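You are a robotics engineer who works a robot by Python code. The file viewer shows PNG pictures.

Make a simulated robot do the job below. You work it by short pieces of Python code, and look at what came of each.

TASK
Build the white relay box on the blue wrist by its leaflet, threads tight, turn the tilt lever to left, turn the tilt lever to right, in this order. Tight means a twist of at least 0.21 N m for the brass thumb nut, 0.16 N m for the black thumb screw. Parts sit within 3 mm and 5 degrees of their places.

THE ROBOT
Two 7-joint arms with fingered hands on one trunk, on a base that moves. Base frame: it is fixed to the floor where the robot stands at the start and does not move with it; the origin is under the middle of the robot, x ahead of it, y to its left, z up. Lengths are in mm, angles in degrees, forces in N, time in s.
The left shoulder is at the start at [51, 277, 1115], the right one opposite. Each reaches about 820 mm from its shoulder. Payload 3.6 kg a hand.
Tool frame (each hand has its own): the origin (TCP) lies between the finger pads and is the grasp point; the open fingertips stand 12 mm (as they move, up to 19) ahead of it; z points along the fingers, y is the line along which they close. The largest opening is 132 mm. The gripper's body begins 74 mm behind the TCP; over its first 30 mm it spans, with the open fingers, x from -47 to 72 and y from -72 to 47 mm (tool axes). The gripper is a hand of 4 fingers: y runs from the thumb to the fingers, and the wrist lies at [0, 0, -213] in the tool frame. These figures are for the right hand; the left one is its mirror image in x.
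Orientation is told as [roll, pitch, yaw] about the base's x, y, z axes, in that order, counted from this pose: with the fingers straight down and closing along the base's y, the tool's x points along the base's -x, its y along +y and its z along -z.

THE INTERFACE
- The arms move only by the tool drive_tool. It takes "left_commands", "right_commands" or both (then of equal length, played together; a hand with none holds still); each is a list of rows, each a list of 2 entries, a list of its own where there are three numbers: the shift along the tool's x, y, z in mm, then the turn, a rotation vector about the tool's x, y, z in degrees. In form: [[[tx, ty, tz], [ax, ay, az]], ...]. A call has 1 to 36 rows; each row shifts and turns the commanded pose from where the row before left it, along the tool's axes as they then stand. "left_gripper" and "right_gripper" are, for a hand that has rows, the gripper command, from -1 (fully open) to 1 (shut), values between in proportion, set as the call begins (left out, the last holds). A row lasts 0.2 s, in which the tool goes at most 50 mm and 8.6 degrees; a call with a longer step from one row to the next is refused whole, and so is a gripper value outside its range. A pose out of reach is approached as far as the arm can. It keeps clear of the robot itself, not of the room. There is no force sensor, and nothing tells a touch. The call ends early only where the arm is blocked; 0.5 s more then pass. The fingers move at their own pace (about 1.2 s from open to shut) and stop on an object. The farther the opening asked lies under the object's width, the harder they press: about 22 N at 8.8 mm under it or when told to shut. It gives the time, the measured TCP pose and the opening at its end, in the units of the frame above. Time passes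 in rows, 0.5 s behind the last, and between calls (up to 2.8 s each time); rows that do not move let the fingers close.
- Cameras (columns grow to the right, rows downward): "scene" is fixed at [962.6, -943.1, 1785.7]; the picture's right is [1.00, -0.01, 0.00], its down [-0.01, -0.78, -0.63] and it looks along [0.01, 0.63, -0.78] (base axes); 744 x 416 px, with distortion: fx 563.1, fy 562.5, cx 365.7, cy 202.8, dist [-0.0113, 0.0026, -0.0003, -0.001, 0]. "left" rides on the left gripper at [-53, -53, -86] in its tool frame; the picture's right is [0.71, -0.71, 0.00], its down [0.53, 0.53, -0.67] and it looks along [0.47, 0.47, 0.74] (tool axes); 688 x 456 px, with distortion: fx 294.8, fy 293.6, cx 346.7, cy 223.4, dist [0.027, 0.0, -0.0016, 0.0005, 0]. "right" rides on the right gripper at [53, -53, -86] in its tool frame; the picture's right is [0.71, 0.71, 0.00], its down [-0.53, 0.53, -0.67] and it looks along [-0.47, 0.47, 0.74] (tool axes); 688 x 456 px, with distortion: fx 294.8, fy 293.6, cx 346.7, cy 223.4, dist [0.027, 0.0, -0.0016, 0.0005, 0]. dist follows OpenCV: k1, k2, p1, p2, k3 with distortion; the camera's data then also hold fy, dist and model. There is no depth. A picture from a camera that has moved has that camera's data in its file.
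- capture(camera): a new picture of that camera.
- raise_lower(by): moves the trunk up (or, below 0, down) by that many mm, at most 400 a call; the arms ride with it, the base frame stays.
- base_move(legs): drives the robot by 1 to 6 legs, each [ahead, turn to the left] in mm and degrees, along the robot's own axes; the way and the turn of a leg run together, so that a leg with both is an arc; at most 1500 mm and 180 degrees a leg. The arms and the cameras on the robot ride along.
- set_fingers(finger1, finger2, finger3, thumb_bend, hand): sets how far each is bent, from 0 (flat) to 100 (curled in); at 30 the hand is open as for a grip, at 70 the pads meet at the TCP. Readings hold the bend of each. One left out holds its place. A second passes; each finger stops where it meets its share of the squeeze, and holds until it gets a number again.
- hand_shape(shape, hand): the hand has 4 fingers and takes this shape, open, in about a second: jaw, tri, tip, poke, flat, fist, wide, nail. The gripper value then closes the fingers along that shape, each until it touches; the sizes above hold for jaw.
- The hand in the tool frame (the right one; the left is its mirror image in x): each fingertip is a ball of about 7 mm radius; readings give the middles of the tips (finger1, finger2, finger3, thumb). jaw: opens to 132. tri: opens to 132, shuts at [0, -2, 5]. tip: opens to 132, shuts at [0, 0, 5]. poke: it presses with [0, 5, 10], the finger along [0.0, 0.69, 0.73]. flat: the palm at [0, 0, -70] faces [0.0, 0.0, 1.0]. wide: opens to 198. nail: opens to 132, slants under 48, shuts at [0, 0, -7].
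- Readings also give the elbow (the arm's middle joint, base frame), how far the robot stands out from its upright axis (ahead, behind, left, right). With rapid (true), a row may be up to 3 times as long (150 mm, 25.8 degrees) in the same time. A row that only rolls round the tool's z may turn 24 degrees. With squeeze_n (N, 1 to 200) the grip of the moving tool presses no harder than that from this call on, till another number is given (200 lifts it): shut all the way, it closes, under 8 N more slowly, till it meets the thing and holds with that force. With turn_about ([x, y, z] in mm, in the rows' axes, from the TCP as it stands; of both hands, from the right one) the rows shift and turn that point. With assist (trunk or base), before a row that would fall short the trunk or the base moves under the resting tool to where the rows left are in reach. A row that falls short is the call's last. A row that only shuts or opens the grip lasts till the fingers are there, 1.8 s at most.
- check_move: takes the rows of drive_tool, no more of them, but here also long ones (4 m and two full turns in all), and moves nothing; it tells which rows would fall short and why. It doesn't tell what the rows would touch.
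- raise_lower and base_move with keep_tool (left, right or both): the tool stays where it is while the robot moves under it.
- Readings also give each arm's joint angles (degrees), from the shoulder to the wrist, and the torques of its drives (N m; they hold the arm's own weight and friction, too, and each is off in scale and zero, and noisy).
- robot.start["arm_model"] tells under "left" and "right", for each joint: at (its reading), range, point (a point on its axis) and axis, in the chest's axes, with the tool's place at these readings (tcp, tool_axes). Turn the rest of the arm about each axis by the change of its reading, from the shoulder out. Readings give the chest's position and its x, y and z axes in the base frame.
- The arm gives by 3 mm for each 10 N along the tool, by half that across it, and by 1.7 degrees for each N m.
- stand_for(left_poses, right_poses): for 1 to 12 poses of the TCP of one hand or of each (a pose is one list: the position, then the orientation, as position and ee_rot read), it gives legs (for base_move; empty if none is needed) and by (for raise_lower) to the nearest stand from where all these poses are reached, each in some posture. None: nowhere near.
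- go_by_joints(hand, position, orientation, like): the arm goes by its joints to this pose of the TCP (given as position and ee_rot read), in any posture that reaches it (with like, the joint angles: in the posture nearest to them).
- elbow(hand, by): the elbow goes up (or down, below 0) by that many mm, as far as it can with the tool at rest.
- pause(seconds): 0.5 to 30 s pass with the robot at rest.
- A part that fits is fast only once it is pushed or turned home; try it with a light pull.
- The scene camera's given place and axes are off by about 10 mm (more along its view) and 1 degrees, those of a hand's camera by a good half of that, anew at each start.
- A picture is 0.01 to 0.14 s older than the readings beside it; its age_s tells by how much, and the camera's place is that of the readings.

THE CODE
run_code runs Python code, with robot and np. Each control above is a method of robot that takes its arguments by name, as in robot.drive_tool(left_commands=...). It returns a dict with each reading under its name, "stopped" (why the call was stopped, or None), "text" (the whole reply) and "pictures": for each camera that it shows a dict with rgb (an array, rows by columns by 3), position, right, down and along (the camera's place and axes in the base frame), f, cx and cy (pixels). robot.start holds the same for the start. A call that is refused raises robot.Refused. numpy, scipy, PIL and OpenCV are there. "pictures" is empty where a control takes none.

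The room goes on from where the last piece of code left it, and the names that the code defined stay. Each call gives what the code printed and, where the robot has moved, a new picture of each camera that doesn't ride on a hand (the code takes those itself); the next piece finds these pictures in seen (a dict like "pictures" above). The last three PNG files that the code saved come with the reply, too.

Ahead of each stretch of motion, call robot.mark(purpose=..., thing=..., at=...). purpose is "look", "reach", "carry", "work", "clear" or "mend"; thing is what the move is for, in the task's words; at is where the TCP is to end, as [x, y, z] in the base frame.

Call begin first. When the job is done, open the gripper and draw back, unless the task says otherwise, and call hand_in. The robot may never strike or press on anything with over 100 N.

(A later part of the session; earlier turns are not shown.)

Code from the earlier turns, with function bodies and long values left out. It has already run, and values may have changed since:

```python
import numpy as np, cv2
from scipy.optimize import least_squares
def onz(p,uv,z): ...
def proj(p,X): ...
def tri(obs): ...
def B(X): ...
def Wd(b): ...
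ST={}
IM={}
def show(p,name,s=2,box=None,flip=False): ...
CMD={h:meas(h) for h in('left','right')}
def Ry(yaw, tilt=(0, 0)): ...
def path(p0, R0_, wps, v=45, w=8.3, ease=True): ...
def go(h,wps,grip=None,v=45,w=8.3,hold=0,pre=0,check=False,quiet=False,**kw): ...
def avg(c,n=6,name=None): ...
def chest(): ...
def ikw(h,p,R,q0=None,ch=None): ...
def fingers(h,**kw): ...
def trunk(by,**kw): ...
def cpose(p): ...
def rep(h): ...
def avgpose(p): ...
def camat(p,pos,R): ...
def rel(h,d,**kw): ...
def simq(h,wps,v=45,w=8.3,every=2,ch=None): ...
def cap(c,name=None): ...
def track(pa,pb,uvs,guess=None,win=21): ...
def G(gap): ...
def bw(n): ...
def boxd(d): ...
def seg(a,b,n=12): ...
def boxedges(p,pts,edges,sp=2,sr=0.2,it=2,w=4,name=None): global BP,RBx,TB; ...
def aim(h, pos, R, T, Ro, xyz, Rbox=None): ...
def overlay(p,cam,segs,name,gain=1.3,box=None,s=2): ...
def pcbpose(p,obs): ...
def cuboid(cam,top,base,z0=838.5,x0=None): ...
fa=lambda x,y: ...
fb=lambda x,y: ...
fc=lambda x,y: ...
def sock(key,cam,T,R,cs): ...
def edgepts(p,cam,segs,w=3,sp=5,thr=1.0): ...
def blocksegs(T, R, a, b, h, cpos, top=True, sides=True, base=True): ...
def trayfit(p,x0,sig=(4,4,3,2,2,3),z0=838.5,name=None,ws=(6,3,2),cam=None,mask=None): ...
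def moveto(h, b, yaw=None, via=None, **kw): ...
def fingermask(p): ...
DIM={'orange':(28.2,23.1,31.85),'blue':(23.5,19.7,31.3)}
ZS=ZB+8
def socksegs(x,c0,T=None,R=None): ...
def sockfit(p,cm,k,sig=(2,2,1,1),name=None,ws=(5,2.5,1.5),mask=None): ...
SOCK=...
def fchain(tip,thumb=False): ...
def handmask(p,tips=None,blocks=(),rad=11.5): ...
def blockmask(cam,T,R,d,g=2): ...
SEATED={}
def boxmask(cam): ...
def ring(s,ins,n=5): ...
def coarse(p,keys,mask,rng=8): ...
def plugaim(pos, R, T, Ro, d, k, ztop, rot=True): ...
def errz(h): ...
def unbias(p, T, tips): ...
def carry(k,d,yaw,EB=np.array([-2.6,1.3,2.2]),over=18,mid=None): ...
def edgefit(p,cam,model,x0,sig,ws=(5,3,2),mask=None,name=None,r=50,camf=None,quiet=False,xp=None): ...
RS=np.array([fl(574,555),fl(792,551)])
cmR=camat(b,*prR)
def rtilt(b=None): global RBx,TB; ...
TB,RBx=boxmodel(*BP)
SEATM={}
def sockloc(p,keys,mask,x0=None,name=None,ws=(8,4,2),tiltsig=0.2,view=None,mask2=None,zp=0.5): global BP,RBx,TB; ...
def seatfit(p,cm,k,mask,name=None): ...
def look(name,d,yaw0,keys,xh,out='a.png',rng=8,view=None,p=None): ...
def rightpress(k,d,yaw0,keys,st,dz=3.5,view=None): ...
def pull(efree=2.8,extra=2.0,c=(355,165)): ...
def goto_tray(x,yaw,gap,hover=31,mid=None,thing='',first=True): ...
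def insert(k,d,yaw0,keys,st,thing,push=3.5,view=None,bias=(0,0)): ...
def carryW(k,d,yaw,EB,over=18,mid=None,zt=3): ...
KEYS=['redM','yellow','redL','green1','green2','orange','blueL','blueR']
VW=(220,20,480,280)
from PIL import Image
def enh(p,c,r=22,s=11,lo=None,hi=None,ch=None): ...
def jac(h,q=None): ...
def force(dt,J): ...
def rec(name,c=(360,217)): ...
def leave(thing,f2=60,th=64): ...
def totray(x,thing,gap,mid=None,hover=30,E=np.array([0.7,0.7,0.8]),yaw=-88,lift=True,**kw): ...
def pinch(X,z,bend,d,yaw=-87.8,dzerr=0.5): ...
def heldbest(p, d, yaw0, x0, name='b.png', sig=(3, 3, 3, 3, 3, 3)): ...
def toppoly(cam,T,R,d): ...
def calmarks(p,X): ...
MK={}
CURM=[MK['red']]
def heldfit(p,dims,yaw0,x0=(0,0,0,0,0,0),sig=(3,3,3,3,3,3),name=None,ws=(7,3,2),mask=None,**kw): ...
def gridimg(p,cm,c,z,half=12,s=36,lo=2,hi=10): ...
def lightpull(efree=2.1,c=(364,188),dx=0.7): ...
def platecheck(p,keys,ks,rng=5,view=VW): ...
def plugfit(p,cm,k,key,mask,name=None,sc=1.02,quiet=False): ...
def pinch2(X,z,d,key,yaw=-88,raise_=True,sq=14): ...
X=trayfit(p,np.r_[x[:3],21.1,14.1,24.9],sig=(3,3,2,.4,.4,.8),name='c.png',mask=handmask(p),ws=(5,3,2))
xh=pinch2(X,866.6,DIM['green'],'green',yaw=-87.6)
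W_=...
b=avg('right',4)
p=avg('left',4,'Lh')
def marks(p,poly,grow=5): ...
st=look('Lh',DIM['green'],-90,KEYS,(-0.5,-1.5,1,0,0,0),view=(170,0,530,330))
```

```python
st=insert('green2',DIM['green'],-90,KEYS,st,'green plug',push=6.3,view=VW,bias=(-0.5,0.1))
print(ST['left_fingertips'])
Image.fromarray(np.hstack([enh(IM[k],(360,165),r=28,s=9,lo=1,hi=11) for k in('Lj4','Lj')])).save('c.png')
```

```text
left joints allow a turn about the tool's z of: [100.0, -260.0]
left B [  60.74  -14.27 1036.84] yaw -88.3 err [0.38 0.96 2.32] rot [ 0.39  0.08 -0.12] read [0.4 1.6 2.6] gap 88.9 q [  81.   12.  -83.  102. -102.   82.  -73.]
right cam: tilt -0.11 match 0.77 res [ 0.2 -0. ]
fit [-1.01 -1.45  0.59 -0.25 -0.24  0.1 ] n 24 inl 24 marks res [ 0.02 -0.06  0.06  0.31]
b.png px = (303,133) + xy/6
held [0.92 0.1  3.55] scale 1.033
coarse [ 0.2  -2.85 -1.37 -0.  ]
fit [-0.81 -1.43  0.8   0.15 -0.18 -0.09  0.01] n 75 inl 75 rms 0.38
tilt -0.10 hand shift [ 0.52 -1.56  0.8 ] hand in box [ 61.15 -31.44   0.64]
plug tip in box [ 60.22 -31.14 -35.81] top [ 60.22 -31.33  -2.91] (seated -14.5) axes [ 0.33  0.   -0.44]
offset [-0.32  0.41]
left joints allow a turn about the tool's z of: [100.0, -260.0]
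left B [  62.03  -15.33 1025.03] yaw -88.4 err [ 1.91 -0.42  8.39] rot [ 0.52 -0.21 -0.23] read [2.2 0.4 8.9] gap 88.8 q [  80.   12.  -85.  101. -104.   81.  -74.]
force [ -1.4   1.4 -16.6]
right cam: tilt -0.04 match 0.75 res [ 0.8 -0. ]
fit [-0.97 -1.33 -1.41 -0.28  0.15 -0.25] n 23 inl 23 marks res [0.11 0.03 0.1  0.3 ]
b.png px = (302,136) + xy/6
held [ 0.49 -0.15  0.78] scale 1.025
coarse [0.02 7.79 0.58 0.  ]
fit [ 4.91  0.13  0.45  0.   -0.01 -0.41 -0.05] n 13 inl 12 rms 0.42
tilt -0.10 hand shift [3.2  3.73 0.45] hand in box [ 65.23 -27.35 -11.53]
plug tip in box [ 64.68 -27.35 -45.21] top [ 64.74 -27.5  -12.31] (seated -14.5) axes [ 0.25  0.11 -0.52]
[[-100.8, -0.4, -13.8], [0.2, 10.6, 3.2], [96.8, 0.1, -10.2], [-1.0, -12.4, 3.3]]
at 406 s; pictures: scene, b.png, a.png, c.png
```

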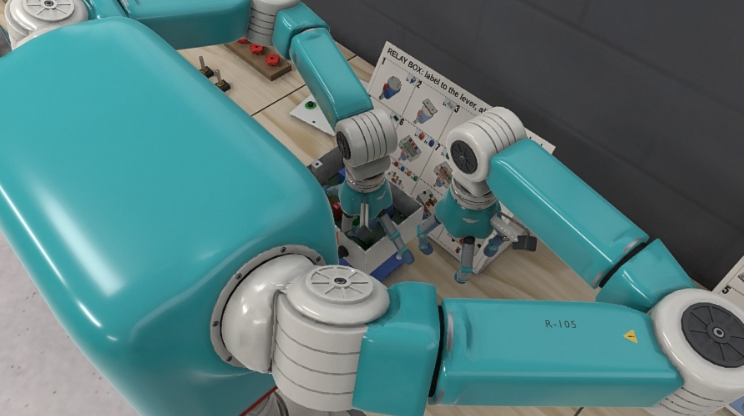

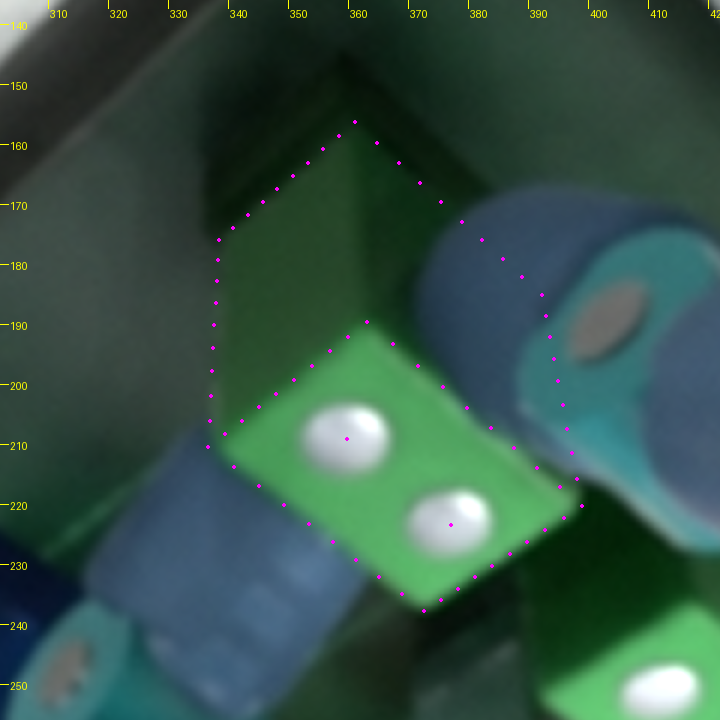

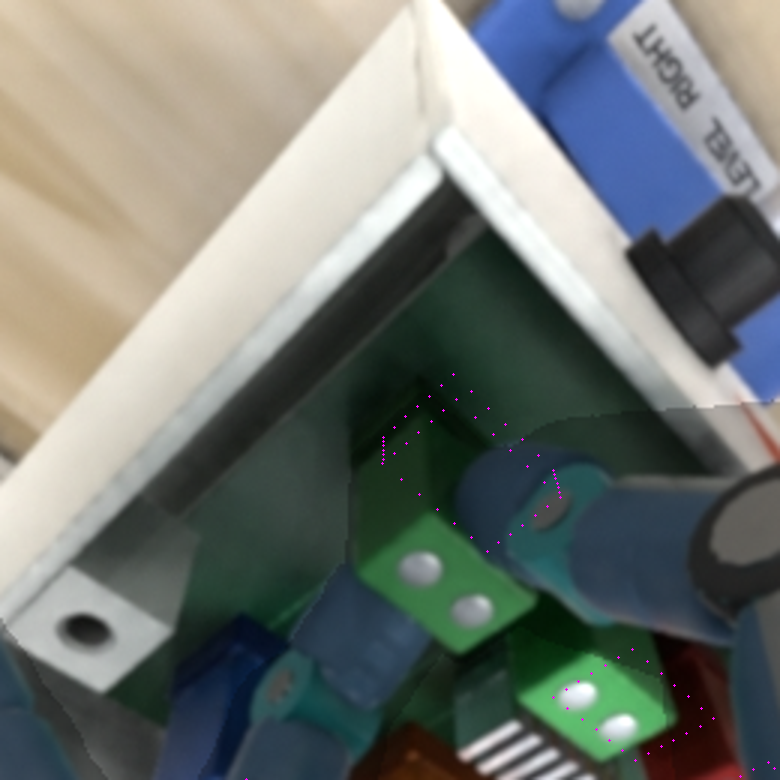

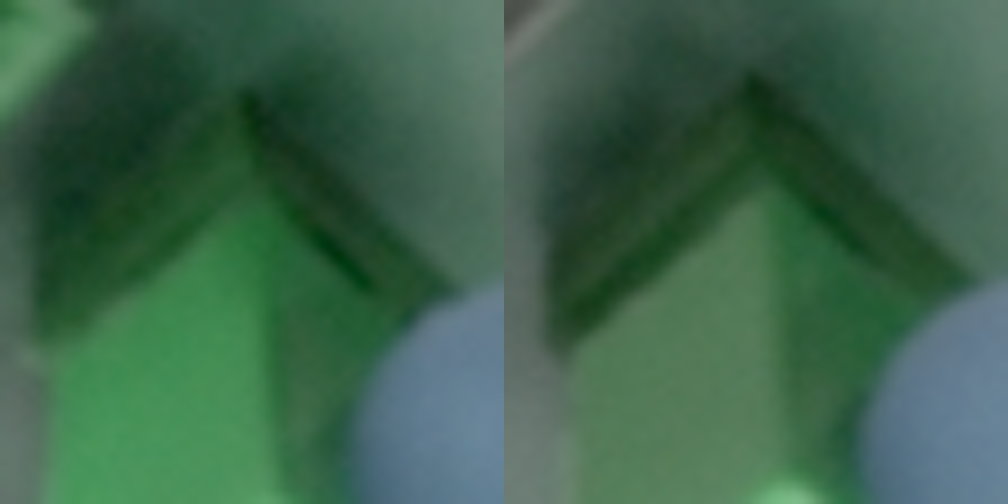

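```python
pa,pb=lightpull(efree=1.7,dx=0.8)
Image.fromarray(np.hstack([enh(IM[k],(360,165),r=26,s=9,lo=1,hi=10) for k in('Lj4','Lpa','Lpb')])).save('c.png')
```

```text
left joints allow a turn about the tool's z of: [100.0, -260.0]
left B [  61.29  -14.07 1027.38] yaw -88.3 err [ 0.39  0.82 -0.51] rot [ 0.29 -0.   -0.08] read [ 0.5  1.1 -0.4] gap 88.8 q [  80.   12.  -84.  102. -103.   82.  -73.]
err z -0.5 force [-2.6  0.6  5.3]
at 407 s; pictures: scene, b.png, c.png
```

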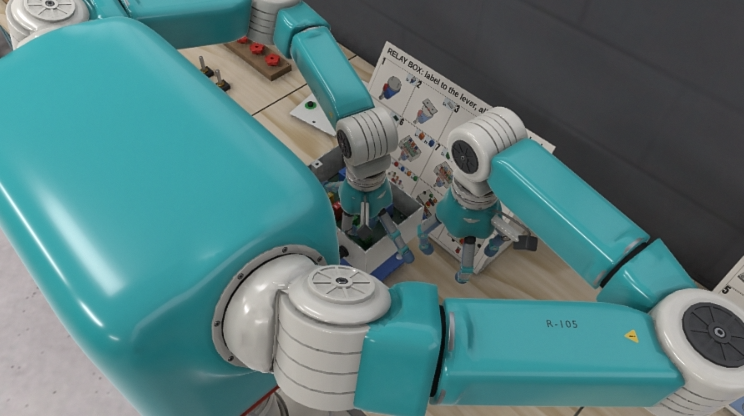

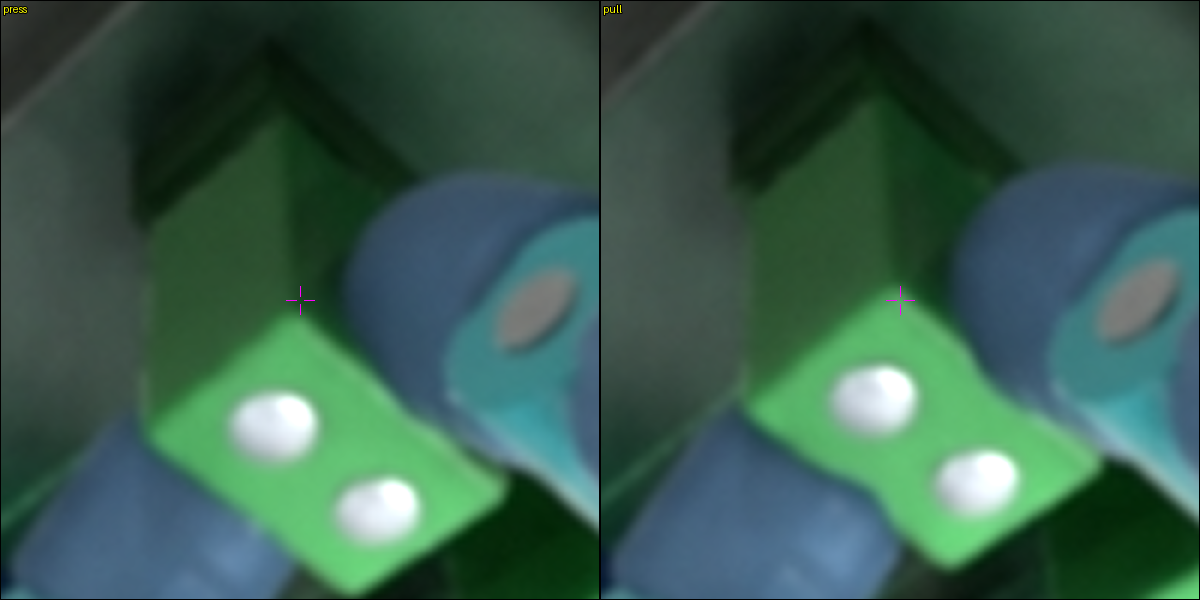

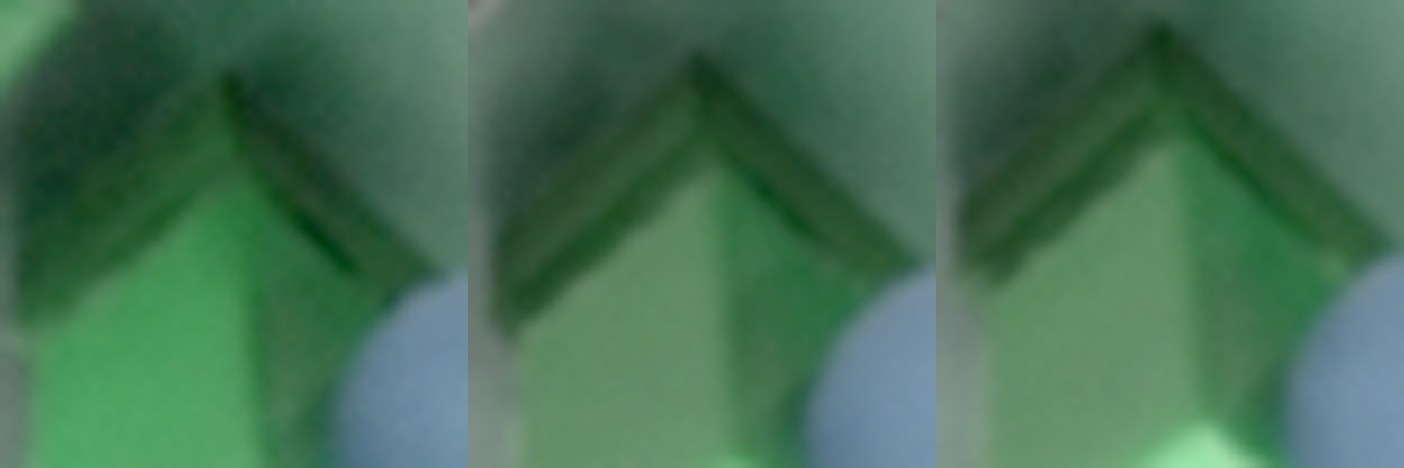

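```python
SEATED['green2']=DIM['green'];SEATM['green2']=np.array([*SOCK['green2'][:2],21.5,14.4,26.4])
r=rel('left',boxd([0,0,-2.0]),v=5,quiet=True)
c0=leave('green plug',f2=61,th=64)
go('left',[(c0+boxd([0,0.8,10]),None,10),(c0+boxd([-6,4,50]),None,40),((20,2,1100),None,40)])
rtilt();p=avg('left',10,'Lall');show(p['rgb']*1.5,'a.png',3,(120,0,560,330))
b=avg('right',8,'Rall');show(b['rgb']*1.5,'c.png',8,(270,235,410,365),flip=True)
print([k for k in IM])
```

```text
left joints allow a turn about the tool's z of: [100.0, -260.0]
left bend [0.0, 61.0, 0.0, 64.0] tips [[-100.8, -0.4, -13.8], [-0.6, 21.6, 4.5], [100.8, -0.4, -14.1], [0.0, -16.8, 5.3]] gap 89.6
left joints allow a turn about the tool's z of: [90.0, -250.0]
left B [  20.37    2.61 1102.02] yaw -88.3 err [0.37 0.61 2.02] rot [ 0.43 -0.04 -0.09] read [1.  1.1 3.2] gap 89.6 q [ 85.  22. -77. 110. -95.  87. -75.]
right cam: tilt -0.06 match 0.89 res [ 0.1 -0. ]
['L1', 'R1', 'R2', 'R0', 'L0', 'R3', 'R4', 'S', 'L2', 'L3', 'L4', 'L5', 'L6', 'L7', 'R5', 'L8', 'R6', 'L9', 'R7', 'L10', 'R8', 'L11', 'R9', 'R10', 'R11', 'R12', 'R13', 'L12', 'R14', 'R15', 'L13', 'R16', 'L14', 'L15', 'L16', 'R17', 'L17', 'L18', 'R18', 'R19', 'R20', 'L19', 'R21', 'L20', 'Rn2', 'L21', 'L22', 'L23', 'L24', 'L25', 'Rn3', 'L26', 'Rn4', 'L27', 'L28', 'L29', 'L30', 'L31', 'Rn5', 'R22', 'L32', 'R23', 'R24', 'R25', 'R26', 'R27', 'R28', 'R29', 'R30', 'R31', 'R32', 'R33', 'R34', 'R35', 'R36', 'L33', 'R37', 'L34', 'L35', 'L36', 'R38', 'L37', 'L38', 'L39', 'L40', 'L41', 'L42', 'L43', 'L44', 'Li', 'Lj', 'Lk', 'Lt', 'L45', 'L46', 'L47', 'Lg', 'Lh', 'Lk2', 'Lk3', 'Lk4', 'Lk5', 'Lu', 'Lj2', 'Lafter', 'tipsafter', 'Lm', 'Lm2', 'Lj3', 'Lpa', 'Lpb', 'Lj4', 'Lq', 'Lall', 'Rall']
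at 410 s; pictures: scene, a.png, c.png
```

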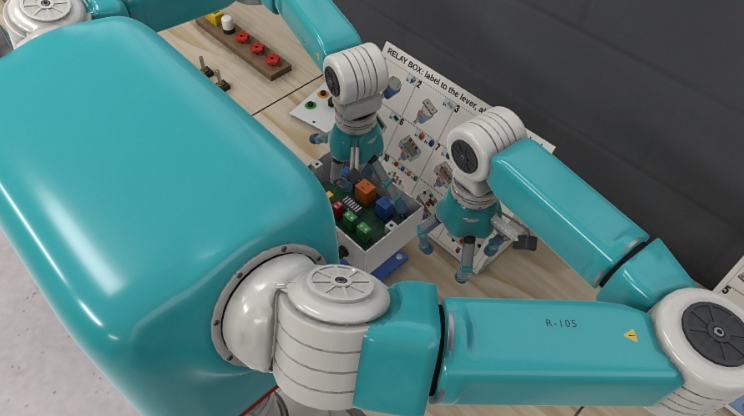

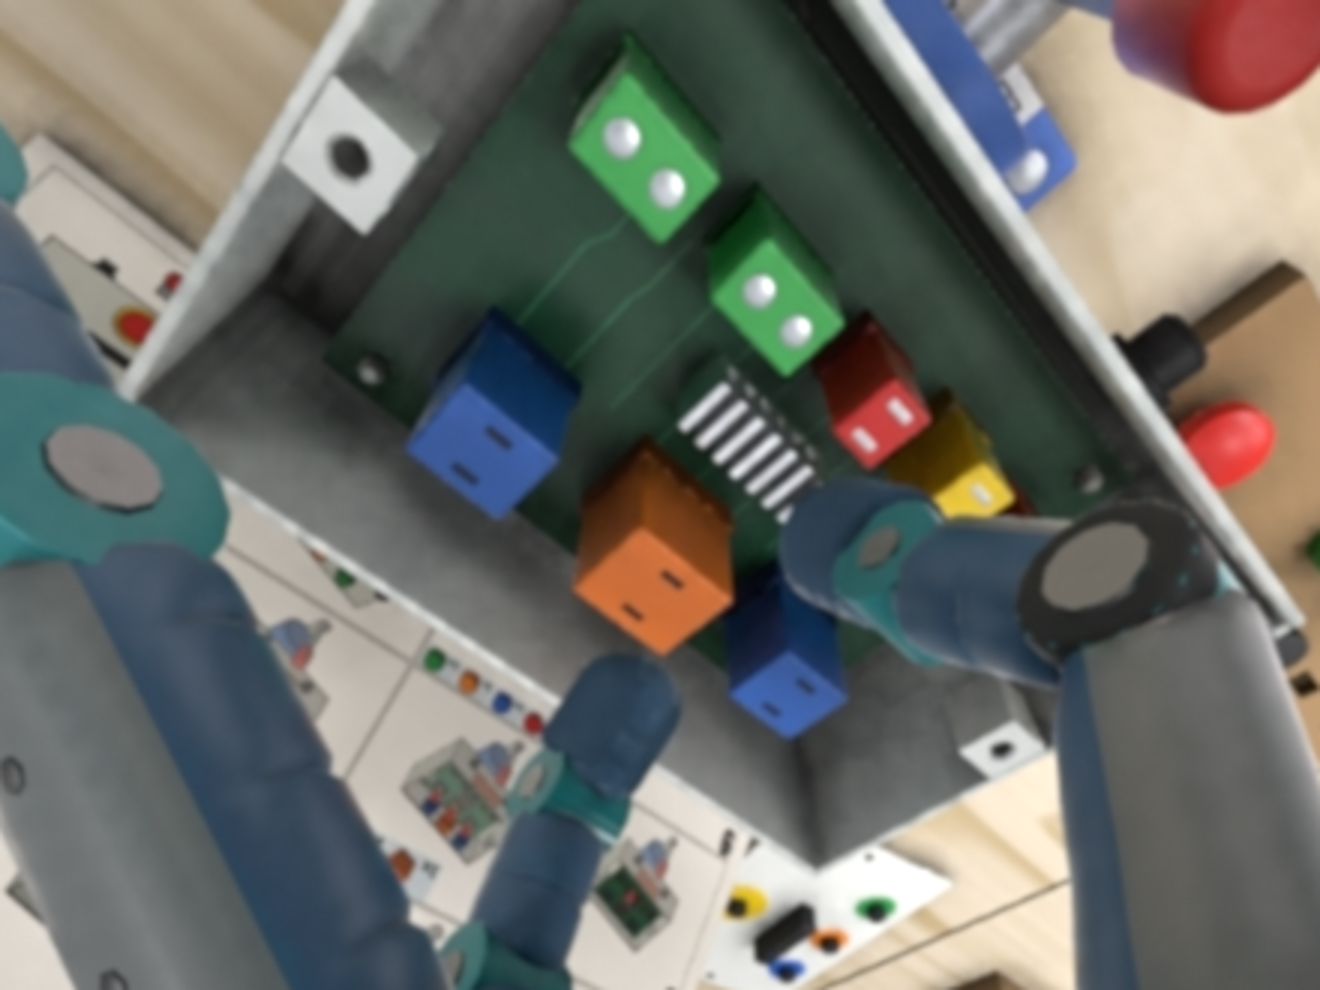

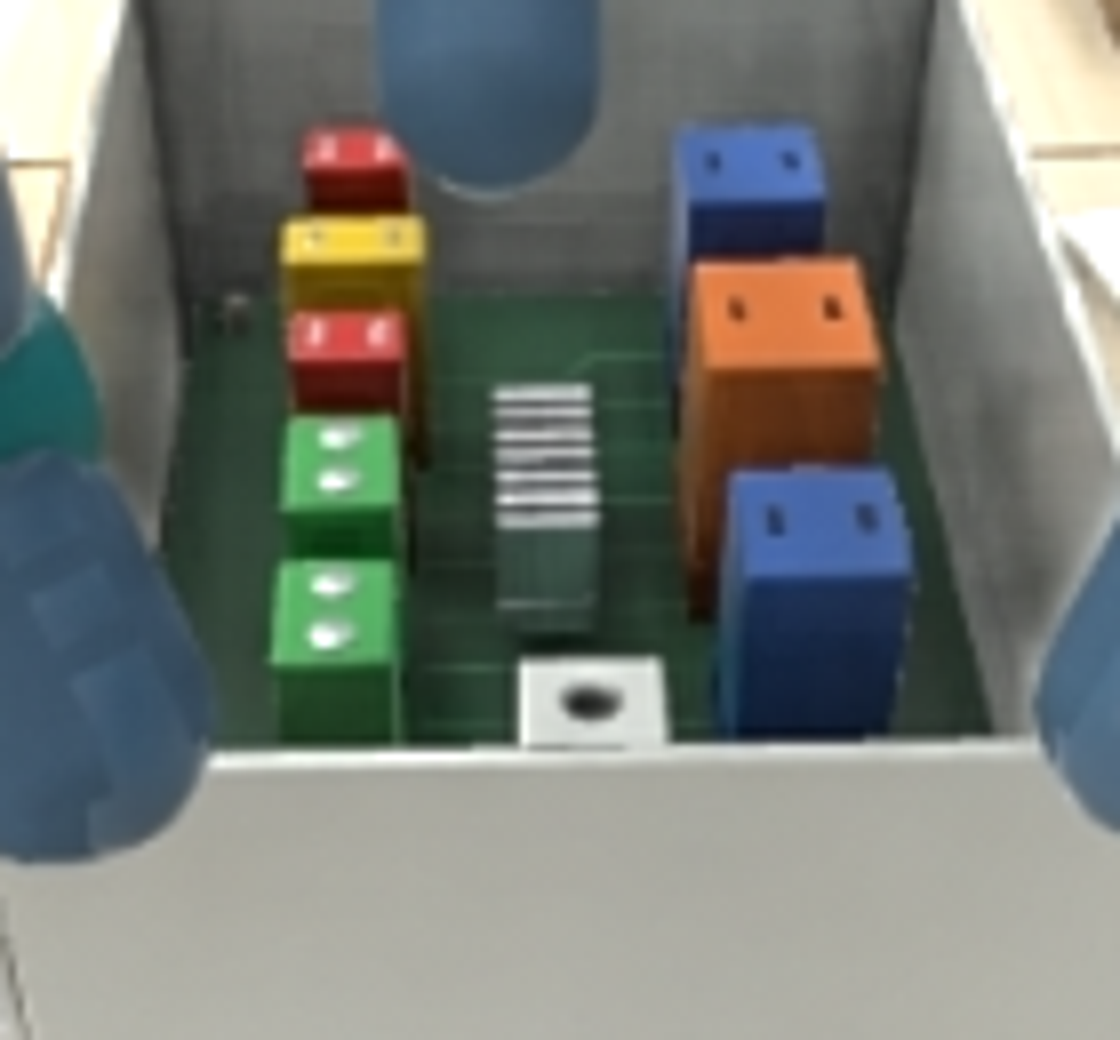

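```python
b=IM['Rall']
c0=np.array(cmR['position'])
st_=(track(IM['R37'],b,RS)-RS).mean(0);print('static shift',st_)
for k in KEYS:
    s=SOCK[k];d=np.array(SEATED[k])*1.02
    def model(x): return blocksegs(bw([s[0],s[1]+x[1],ZS+x[0]]),RBx,d[0],d[1],d[2],c0,sides=False,base=False)
    print(k,end=' ');edgefit(b,cmR,model,[d[2]+1,0],[3,1],(2,1.5,1.2))
P=[seg(a_,b_,8) for k in KEYS for a_,b_ in blocksegs(bw([*SOCK[k][:2],ZS+SEATED[k][2]*1.02+1.0]),RBx,*(np.array(SEATED[k])*1.02),c0,sides=False,base=False)]
overlay(b,cmR,P,'a.png',gain=1.4,box=(290,265,400,355),s=10)
show(IM['Lt']['rgb'],'b.png',6,(0,230,180,400))
s=cap('scene');show(s['rgb'],'c.png',9,(280,60,380,145))
```

```text
static shift [-0.01 -0.59]
redM fit [26.74 -0.16] n 6 inl 6 rms 0.17
yellow fit [26.68  0.3 ] n 8 inl 8 rms 0.34
redL fit [26.89  0.14] n 6 inl 6 rms 0.12
green1 fit [26.85  0.17] n 6 inl 6 rms 0.26
green2 fit [27.36  0.42] n 7 inl 7 rms 0.18
orange fit [32.89  0.18] n 11 inl 11 rms 0.13
blueL fit [30.93  0.2 ] n 9 inl 9 rms 0.15
blueR fit [31.29  0.1 ] n 9 inl 9 rms 0.07
at 410 s; pictures: a.png, b.png, c.png
```

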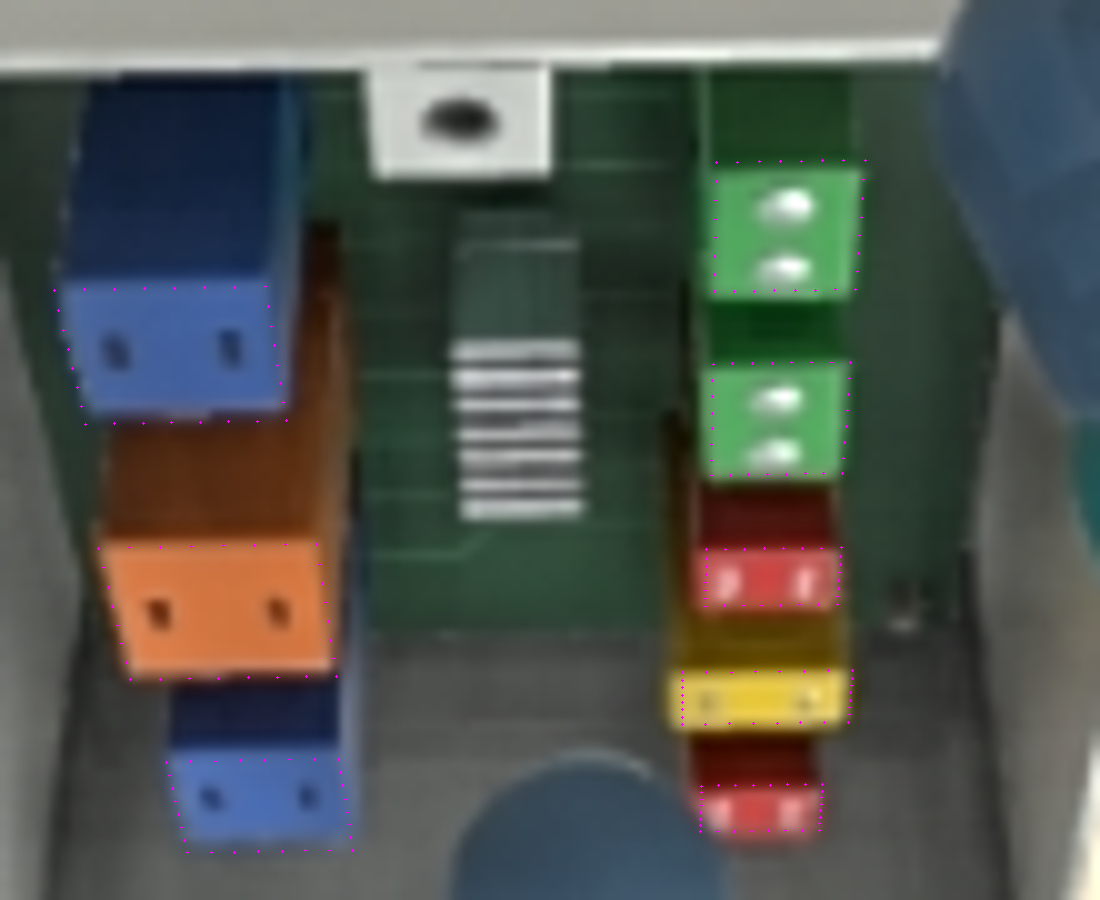

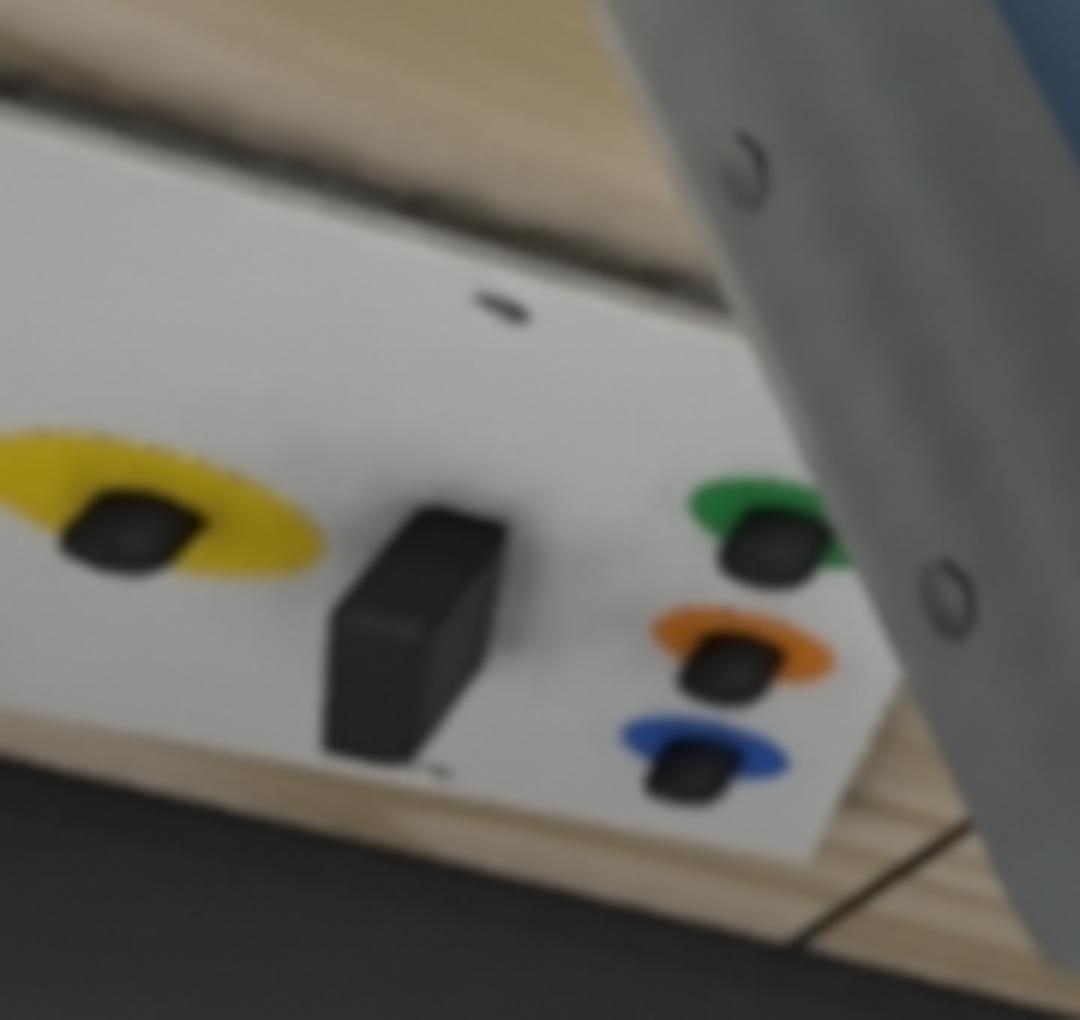

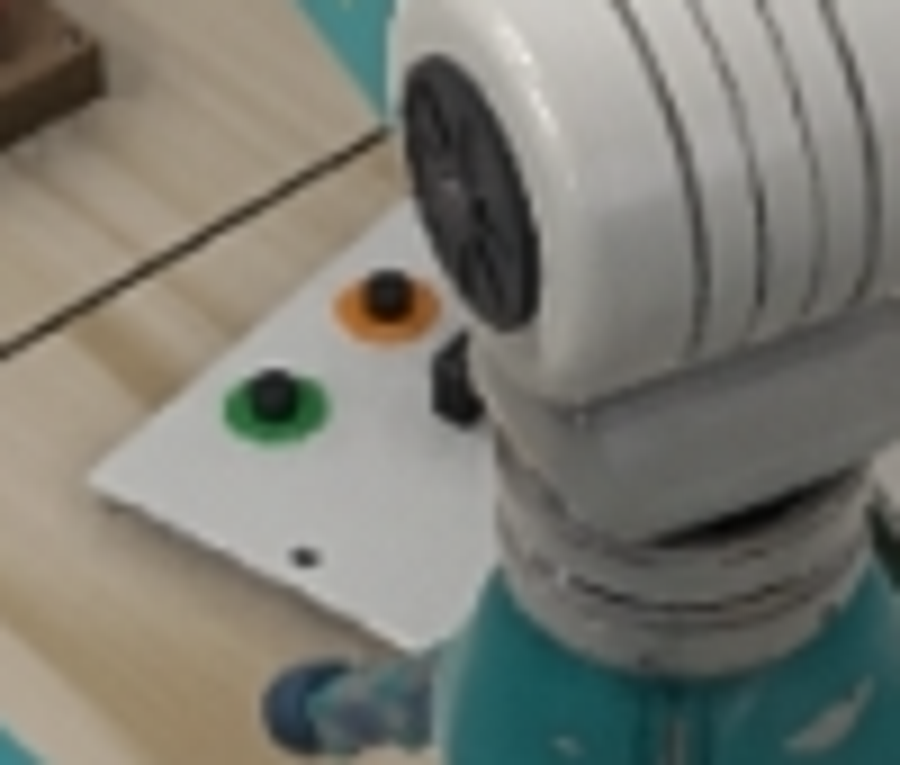

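```python
p=IM['Lall'];mk2=handmask(p);mk=mk2|boxmask(camat(p,*avgpose(p)))
pos,R=sockloc(p,KEYS,mk,x0=[-0.8,-0.5,0.6,0,0,0,0],ws=(3,2,1.5),name='a.png',view=(150,0,500,280),mask2=mk2);cm=camat(p,pos,R)
b=avg('right',24,'Rall');cR=np.array(cmR['position']);cL=np.array(cm['position'])
for k in('redM','green1','green2'):
    s=SOCK[k];d=np.array(SEATED[k])*1.02;x=np.array([0,0,26.8])
    S=lambda x,c:blocksegs(bw([s[0]+x[0],s[1]+x[1],ZS+x[2]]),RBx,d[0],d[1],d[2],c,sides=False,base=False)
    for w in(2,1.5):
        Es=[(q,c_,cc,edgepts(q,c_,S(x,cc),w,sp=2.5)) for q,c_,cc in((p,cm,cL),(b,cmR,cR))]
        def f(y):
            o=[]
            for q,c_,cc,E in Es:
                Sg=S(y,cc);o+=[e[4]*((proj(c_,Sg[e[0]][0]*(1-e[1])+Sg[e[0]][1]*e[1])[0]-e[2])@e[3]) for e in E]
            return np.array(o)
        x=least_squares(f,x,loss='soft_l1',f_scale=0.6).x
    print(k,x.round(2),[len(e[3]) for e in Es])
```

```text
fit [-0.33 -0.96  1.14  0.07  0.   -0.19 -0.05] n 98 inl 93 rms 0.41
tilt -0.11 hand shift [ 0.49 -0.89  1.14] hand in box [ 21.51 -12.53  66.22]
redM [ 0.55  0.03 27.14] [23, 12]
green1 [ 0.28  0.2  27.12] [38, 14]
green2 [ 0.   -0.07 27.25] [48, 16]
at 410 s; pictures: a.png
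```

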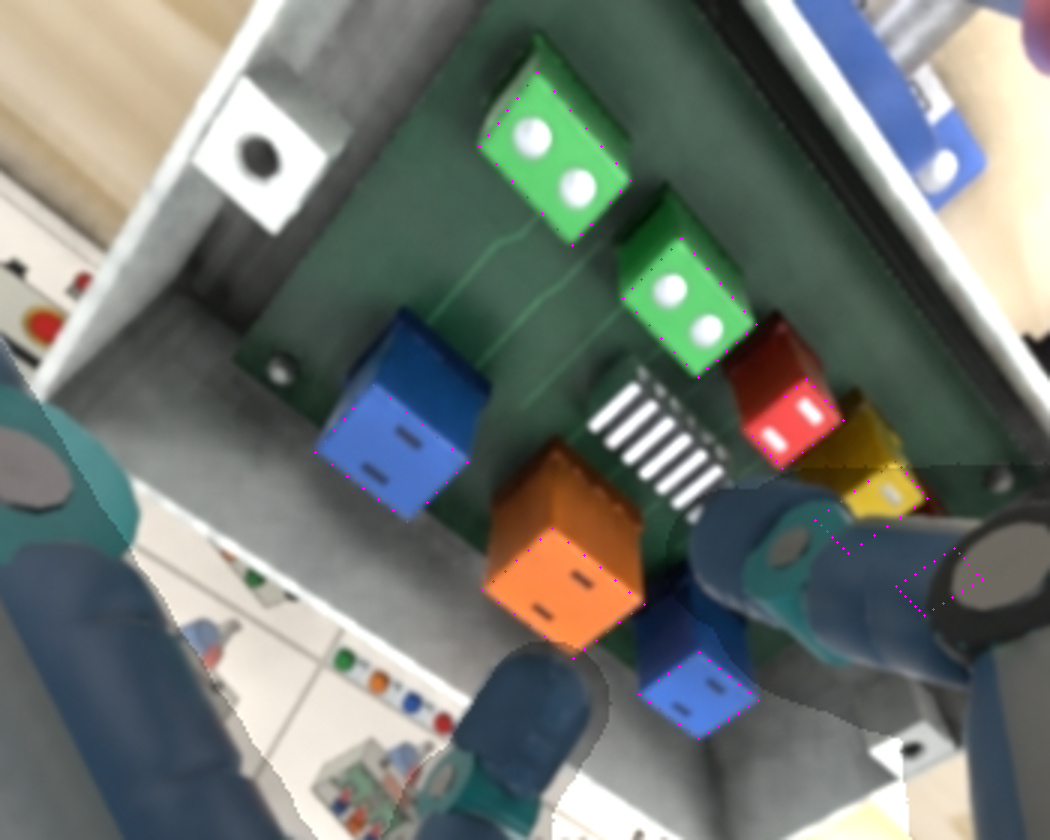

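```python
p=IM['Lt'];f=lambda x,y:(x/6,230+y/6)
b1,b2=[onz(p,f(*u),828.5) for u in((425,508),(508,520))];print('base',B(b1),B(b2),np.linalg.norm(b1-b2))
for bb,u in((b1,(332,618)),(b2,(425,628))):
    s=least_squares(lambda h:proj(p,bb+[0,0,h[0]])[0]-f(*u),[20.]);print('height',s.x,s.fun.round(1))
H=s.x[0]
for u in((332,618),(425,628),(323,750),(412,765)):print(B(onz(p,f(*u),828.5+H)).round(1))
for nm,u in dict(hole1=(500,307),hole2=(440,771),cornerFarL=(808,862),yellow=(120,503),green=(775,522),orange=(742,645),blue=(705,748)).items():print(nm,B(onz(p,f(*u),828.5)).round(1))
for nm,u,t in(('yellow',(120,503),(120,545)),):pass
print(ST['chest_position'] if 'chest_position' in ST else [ (k,v) for k,v in ST.items() if 'chest' in k or 'trunk' in k])
```

```text
base [-382.64  247.81  828.5 ] [-392.42  242.76  828.5 ] 11.007838602887126
height [18.44] [0.5 0.4]
height [17.96] [0.2 0.1]
[-382.1  248.6  846.5]
[-392.2  242.6  846.5]
[-394.2  300.3  846.5]
[-405.8  296.8  846.5]
hole1 [-373.   182.1  828.5]
hole2 [-414.6  352.   828.5]
cornerFarL [-480.   348.5  828.5]
yellow [-351.2  278.4  828.5]
green [-420.8  213.8  828.5]
orange [-433.4  259.9  828.5]
blue [-444.7  306.9  828.5]
[('trunk travel left (down, up)', [-615.0, 60.0]), ('chest position', [724.3, -561.9, 1339.0]), ('chest axes', [[0.7367, 0.6762, -0.0018], [-0.6762, 0.7367, 0.0001], [0.0014, 0.0011, 1.0]])]
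at 410 s; pictures: none, as the robot has not moved
```

```python
W_=[((-150,50,1105),-60),((-310,130,1100),-15),((-387,285,1068),14)]
simq('left',W_,w=9)
c,C=chest();q=np.array(ST['left_joint angles'])
for p_,R_ in path(*CMD['left'],[(Wd(x[0]),Ry(x[1])) for x in W_]):q,e,_=ikw('left',p_,R_,q)
for z in(898,870,847):print(z,[np.round(v) for v in ikw('left',Wd((-389,293,z)),Ry(14),q,(c-[0,0,170],C))[:2]])
go('left',W_,check=True)
```

```text
1 [ -22.   14. 1101.] [ 82.  30. -77. 114. -95.  86. -72.] 0.0 [-311.   34. 1336.] 361
3 [-108.   38. 1104.] [ 78.  46. -76. 121. -95.  85. -67.] 0.0 [-394.    7. 1343.] 367
5 [-182.   66. 1104.] [ 75.  58. -74. 120. -94.  83. -65.] 0.0 [-453.  -30. 1352.] 345
7 [-246.   98. 1102.] [ 72.  66. -74. 114. -92.  82. -61.] 0.0 [-485.  -59. 1358.] 320
9 [-310.  130. 1100.] [ 70.  71. -73. 105. -90.  80. -57.] 0.0 [-503.  -80. 1361.] 306
11 [-348.  208. 1084.] [ 70.  63. -74.  81. -89.  80. -58.] 0.0 [-475.  -49. 1344.] 267
13 [-387.  285. 1068.] [ 74.  47. -74.  44. -88.  81. -66.] 0.0 [-407.   -1. 1323.] 254
898 [array([ 74.,  44., -74.,  38., -88.,  82., -69.]), np.float64(0.0)]
870 [array([ 72.,  42., -74.,  34., -88.,  79., -71.]), np.float64(0.0)]
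847 [array([ 71.,  39., -74.,  29., -88.,  77., -74.]), np.float64(0.0)]
14 every row is in reach
left fingertips at the last pose, as now bent (base frame): [[948.0, 224.0, 1087.0], [874.0, 153.0, 1068.0], [836.0, 56.0, 1086.0], [905.0, 131.0, 1068.0]]
at 410 s; pictures: scene
```

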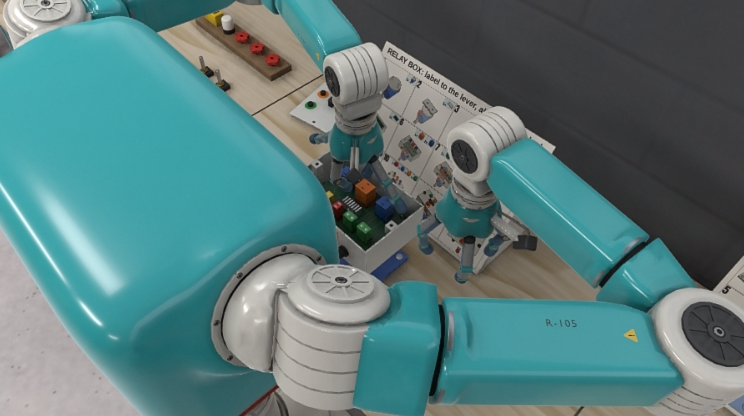

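```python
robot.mark(purpose='reach',thing='lid',at=[float(v) for v in Wd((-389,293,847))])
W_=[((-150,50,1105),-60),((-310,130,1100),-15),((-389,292,1072),14)]
r=go('left',W_,grip=G(30),v=48,w=8.5)
p=avg('left',4,'Ll0');show(p['rgb']*1.1,'b.png',2)
RCMD=CMD['right']
r=trunk(-170);rep('left');rep('right')
p=avg('left',6,'Ll1');show(p['rgb']*1.1,'a.png',2);print(ST['left_fingertips'])
```

```text
left joints allow a turn about the tool's z of: [100.0, -240.0]
left B [-388.54  291.2  1076.53] yaw 14.0 err [ 0.46 -0.8   4.53] rot [ 0.04  0.1  -0.  ] read [ 0.5 -1.9  4.5] gap 30.6 q [ 75.  47. -74.  42. -88.  83. -67.]
['time_s: 415.6', 'trunk travel left (down, up): [-445.0, 230.0]', 'robot x, y, heading: [724.4, -562.9, 42.5]', 'chest position: [727.8, -558.2, 1170.6]']
left B [-388.59  293.11  907.01] yaw 13.8 err [0.49 0.45 0.21] rot [-0.06 -0.02  0.04] read [0. 0. 0.] gap 30.6 q [ 76.  48. -74.  44. -88.  82. -66.]
right B [230.71  14.28 953.82] yaw 46.0 err [-0.83 -0.64 -0.08] rot [-0.06  0.02 -0.06] read [0. 0. 0.] gap 71.3 q [ 63.  61. -57. 134.  86. -95. -51.]
[[-96.8, -0.4, -10.2], [0.2, 21.2, 4.6], [97.1, 0.0, -10.7], [-0.3, -21.3, 5.3]]
at 416 s; pictures: scene, b.png, a.png
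```

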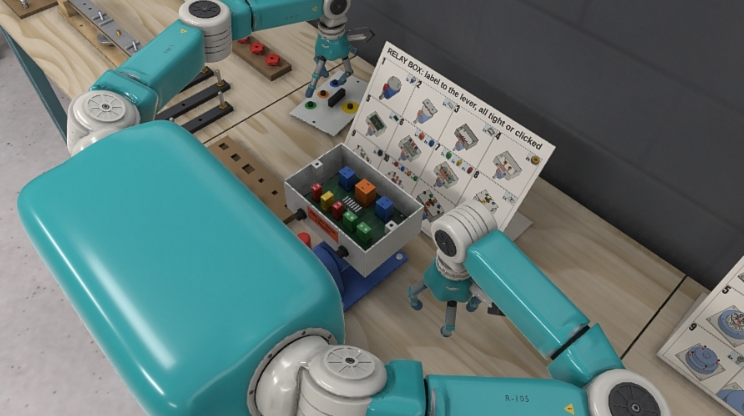

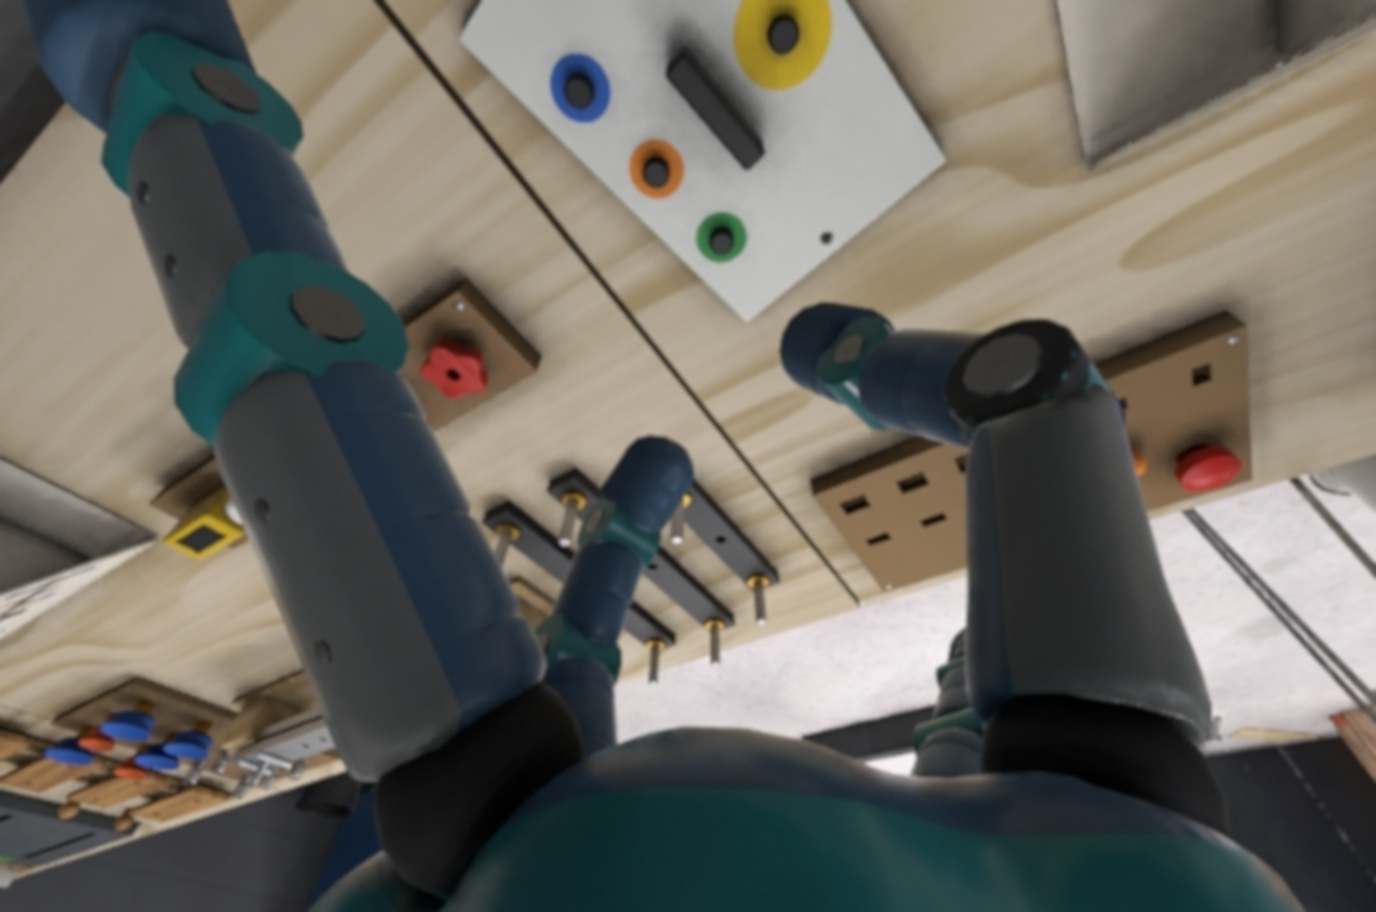

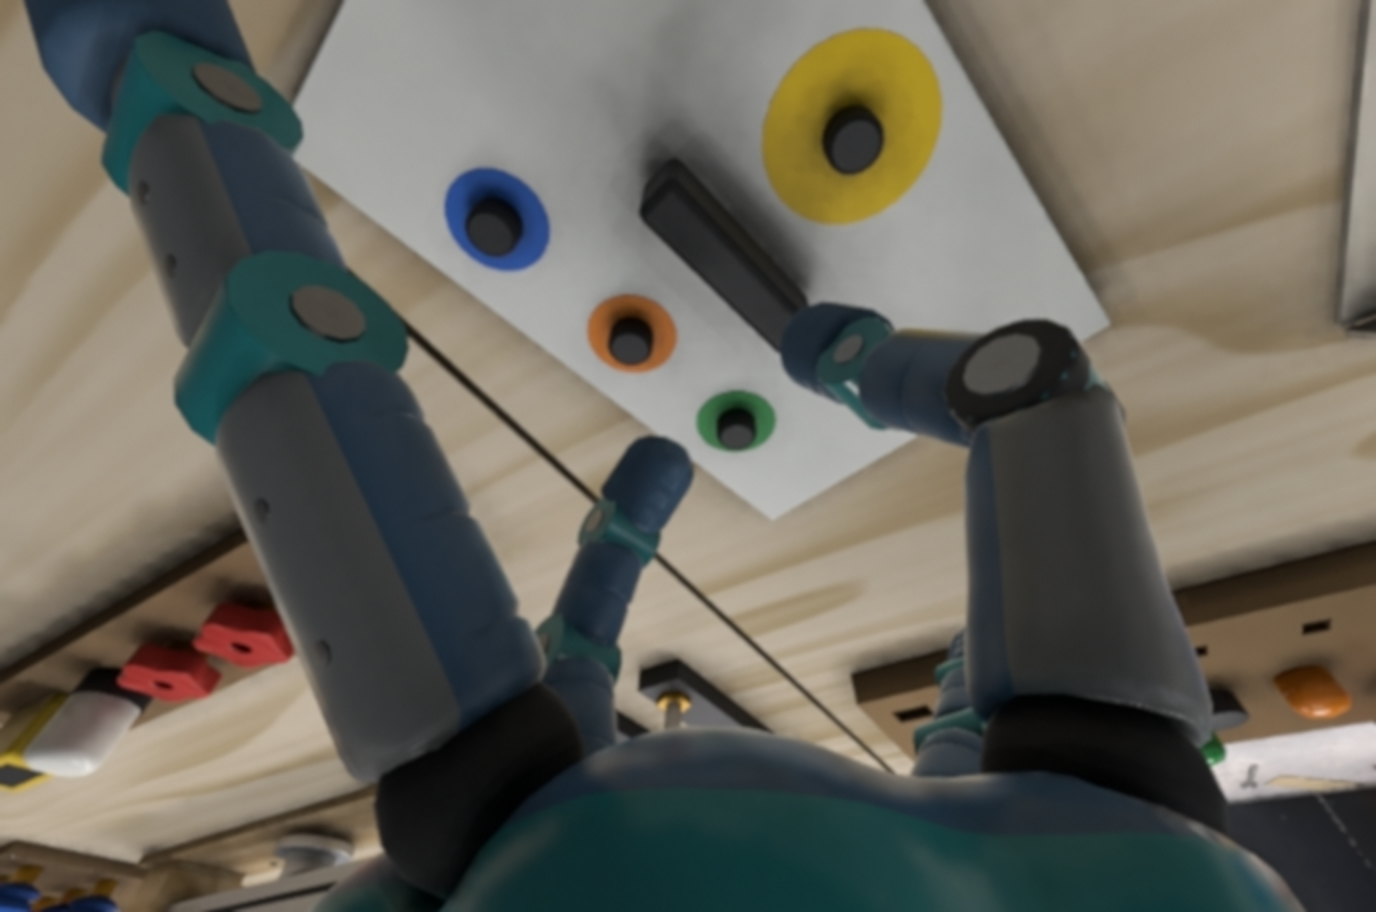

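```python
def circsegs(c,R,r,n=16):
    P=[c+R@[r*np.cos(t),r*np.sin(t),0] for t in np.linspace(0,2*np.pi,n+1)];return list(zip(P,P[1:]))
def rectsegs(c,R,a,b):
    P=[c+R@[sx*a,sy*b,0] for sx,sy in((1,1),(1,-1),(-1,-1),(-1,1),(1,1))];return list(zip(P,P[1:]))
NAMES=['yellow','green','orange','blue']
def lidsegs(T,R,g,cpos,parts='orsh'):
    # g: a,b, 4x(x,y,r), stem r,h, handle x,y,L,W,H, hole x,r
    S=[]
    if 'o' in parts:S+=rectsegs(T,R,g[0],g[1])
    for i in range(4):
        x,y,r=g[2+3*i:5+3*i]
        if 'r' in parts:S+=circsegs(T+R@[x,y,0],R,r)
    if 'h' in parts:S+=blocksegs(T+R@[g[16],g[17],g[20]],R,g[18],g[19],g[20],cpos)
    if 'l' in parts:
        for sx in(1,-1):S+=circsegs(T+R@[sx*g[21],0,0],R,g[22],8)
    return S
def multifit(views,model,x0,sig,ws=(5,3,2),xp=None,sp=5):
    # views: (p,camf,mask); model(x,cam)->segs
    x=np.array(x0,float);xp=x.copy() if xp is None else np.array(xp,float);sig=np.array(sig,float)
    for w in ws:
        D=[]
        for p,cf,mk in views:
            cam=cf(x);E=[e for e in edgepts(p,cam,model(x,cam),w,sp=sp) if mk is None or not mk[int(e[2][1]+.5),int(e[2][0]+.5)]]
            D.append((cf,cam,np.array([e[0] for e in E]),np.array([e[1] for e in E])[:,None],np.array([e[2] for e in E]),np.array([e[3] for e in E]),np.array([e[4] for e in E])))
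        def res(x):
            o=[]
            for cf,cam0,si,tt,U,N,wt in D:
                S=np.array(model(x,cam0));o.append(((proj(cf(x),S[si,0]*(1-tt)+S[si,1]*tt)-U)*N).sum(1))
            return np.concatenate(o)
        wt=np.concatenate([d[6] for d in D])
        def f(x):
            r_=res(x)/0.9;return np.r_[wt*np.sign(r_)*np.sqrt(np.log1p(r_**2/0.8)*0.8),(x-xp)/sig]
        x=least_squares(f,x).x
    r_=res(x);print('n',[len(d[2]) for d in D],'inl',(abs(r_)<.8).sum(),'rms %.2f'%np.sqrt(np.mean(r_[abs(r_)<.8]**2)));return x
p0_,p1_=IM['Ll0'],IM['Ll1'];tips=ST['left_fingertips']
def campose(p): return camat(p,*avgpose(p))
cam1=camat(p1_,*cpose(p1_));cam0=camat(p0_,*cpose(p0_))
for nm,u0,u1 in(('yellow',(783,31),(853,126)),('green',(721,237),(736,419)),('orange',(656,168),(632,333)),('blue',(580,87),(497,218)),('cBL',(748,322),(773,519)),('cFL',(945,160),(1109,325)),('hTop1',(668,72),(640,209))):
    X_,e=tri([(cam0,np.array(u0)/2),(cam1,np.array(u1)/2)]);print(nm,B(X_).round(1),e,B(onz(cam1,np.array(u1)/2,828.5)).round(1))
print(B(onz(cam0,(413,118.5),828.5)))
```

```text
yellow [-342.5  303.5  814.1] [0.9, 0.9] [-342.7  308.4  828.5]
green [-417.   232.6  820.9] [0.1, 0.1] [-414.2  238.1  828.5]
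orange [-428.9  284.9  822.5] [0.0, 0.0] [-426.4  287.6  828.5]
blue [-441.3  336.5  821.6] [0.4, 0.4] [-438.   337.9  828.5]
cBL [-429.2  174.8  822.9] [0.1, 0.1] [-426.9  180.9  828.5]
cFL [-293.4  209.4  825.4] [0.2, 0.2] [-294.3  212.2  828.5]
hTop1 [-397.6  321.7  840.4] [0.8, 0.8] [-401.4  319.2  828.5]
[-363.47  204.28  828.5 ]
at 416 s; pictures: none, as the robot has not moved
```

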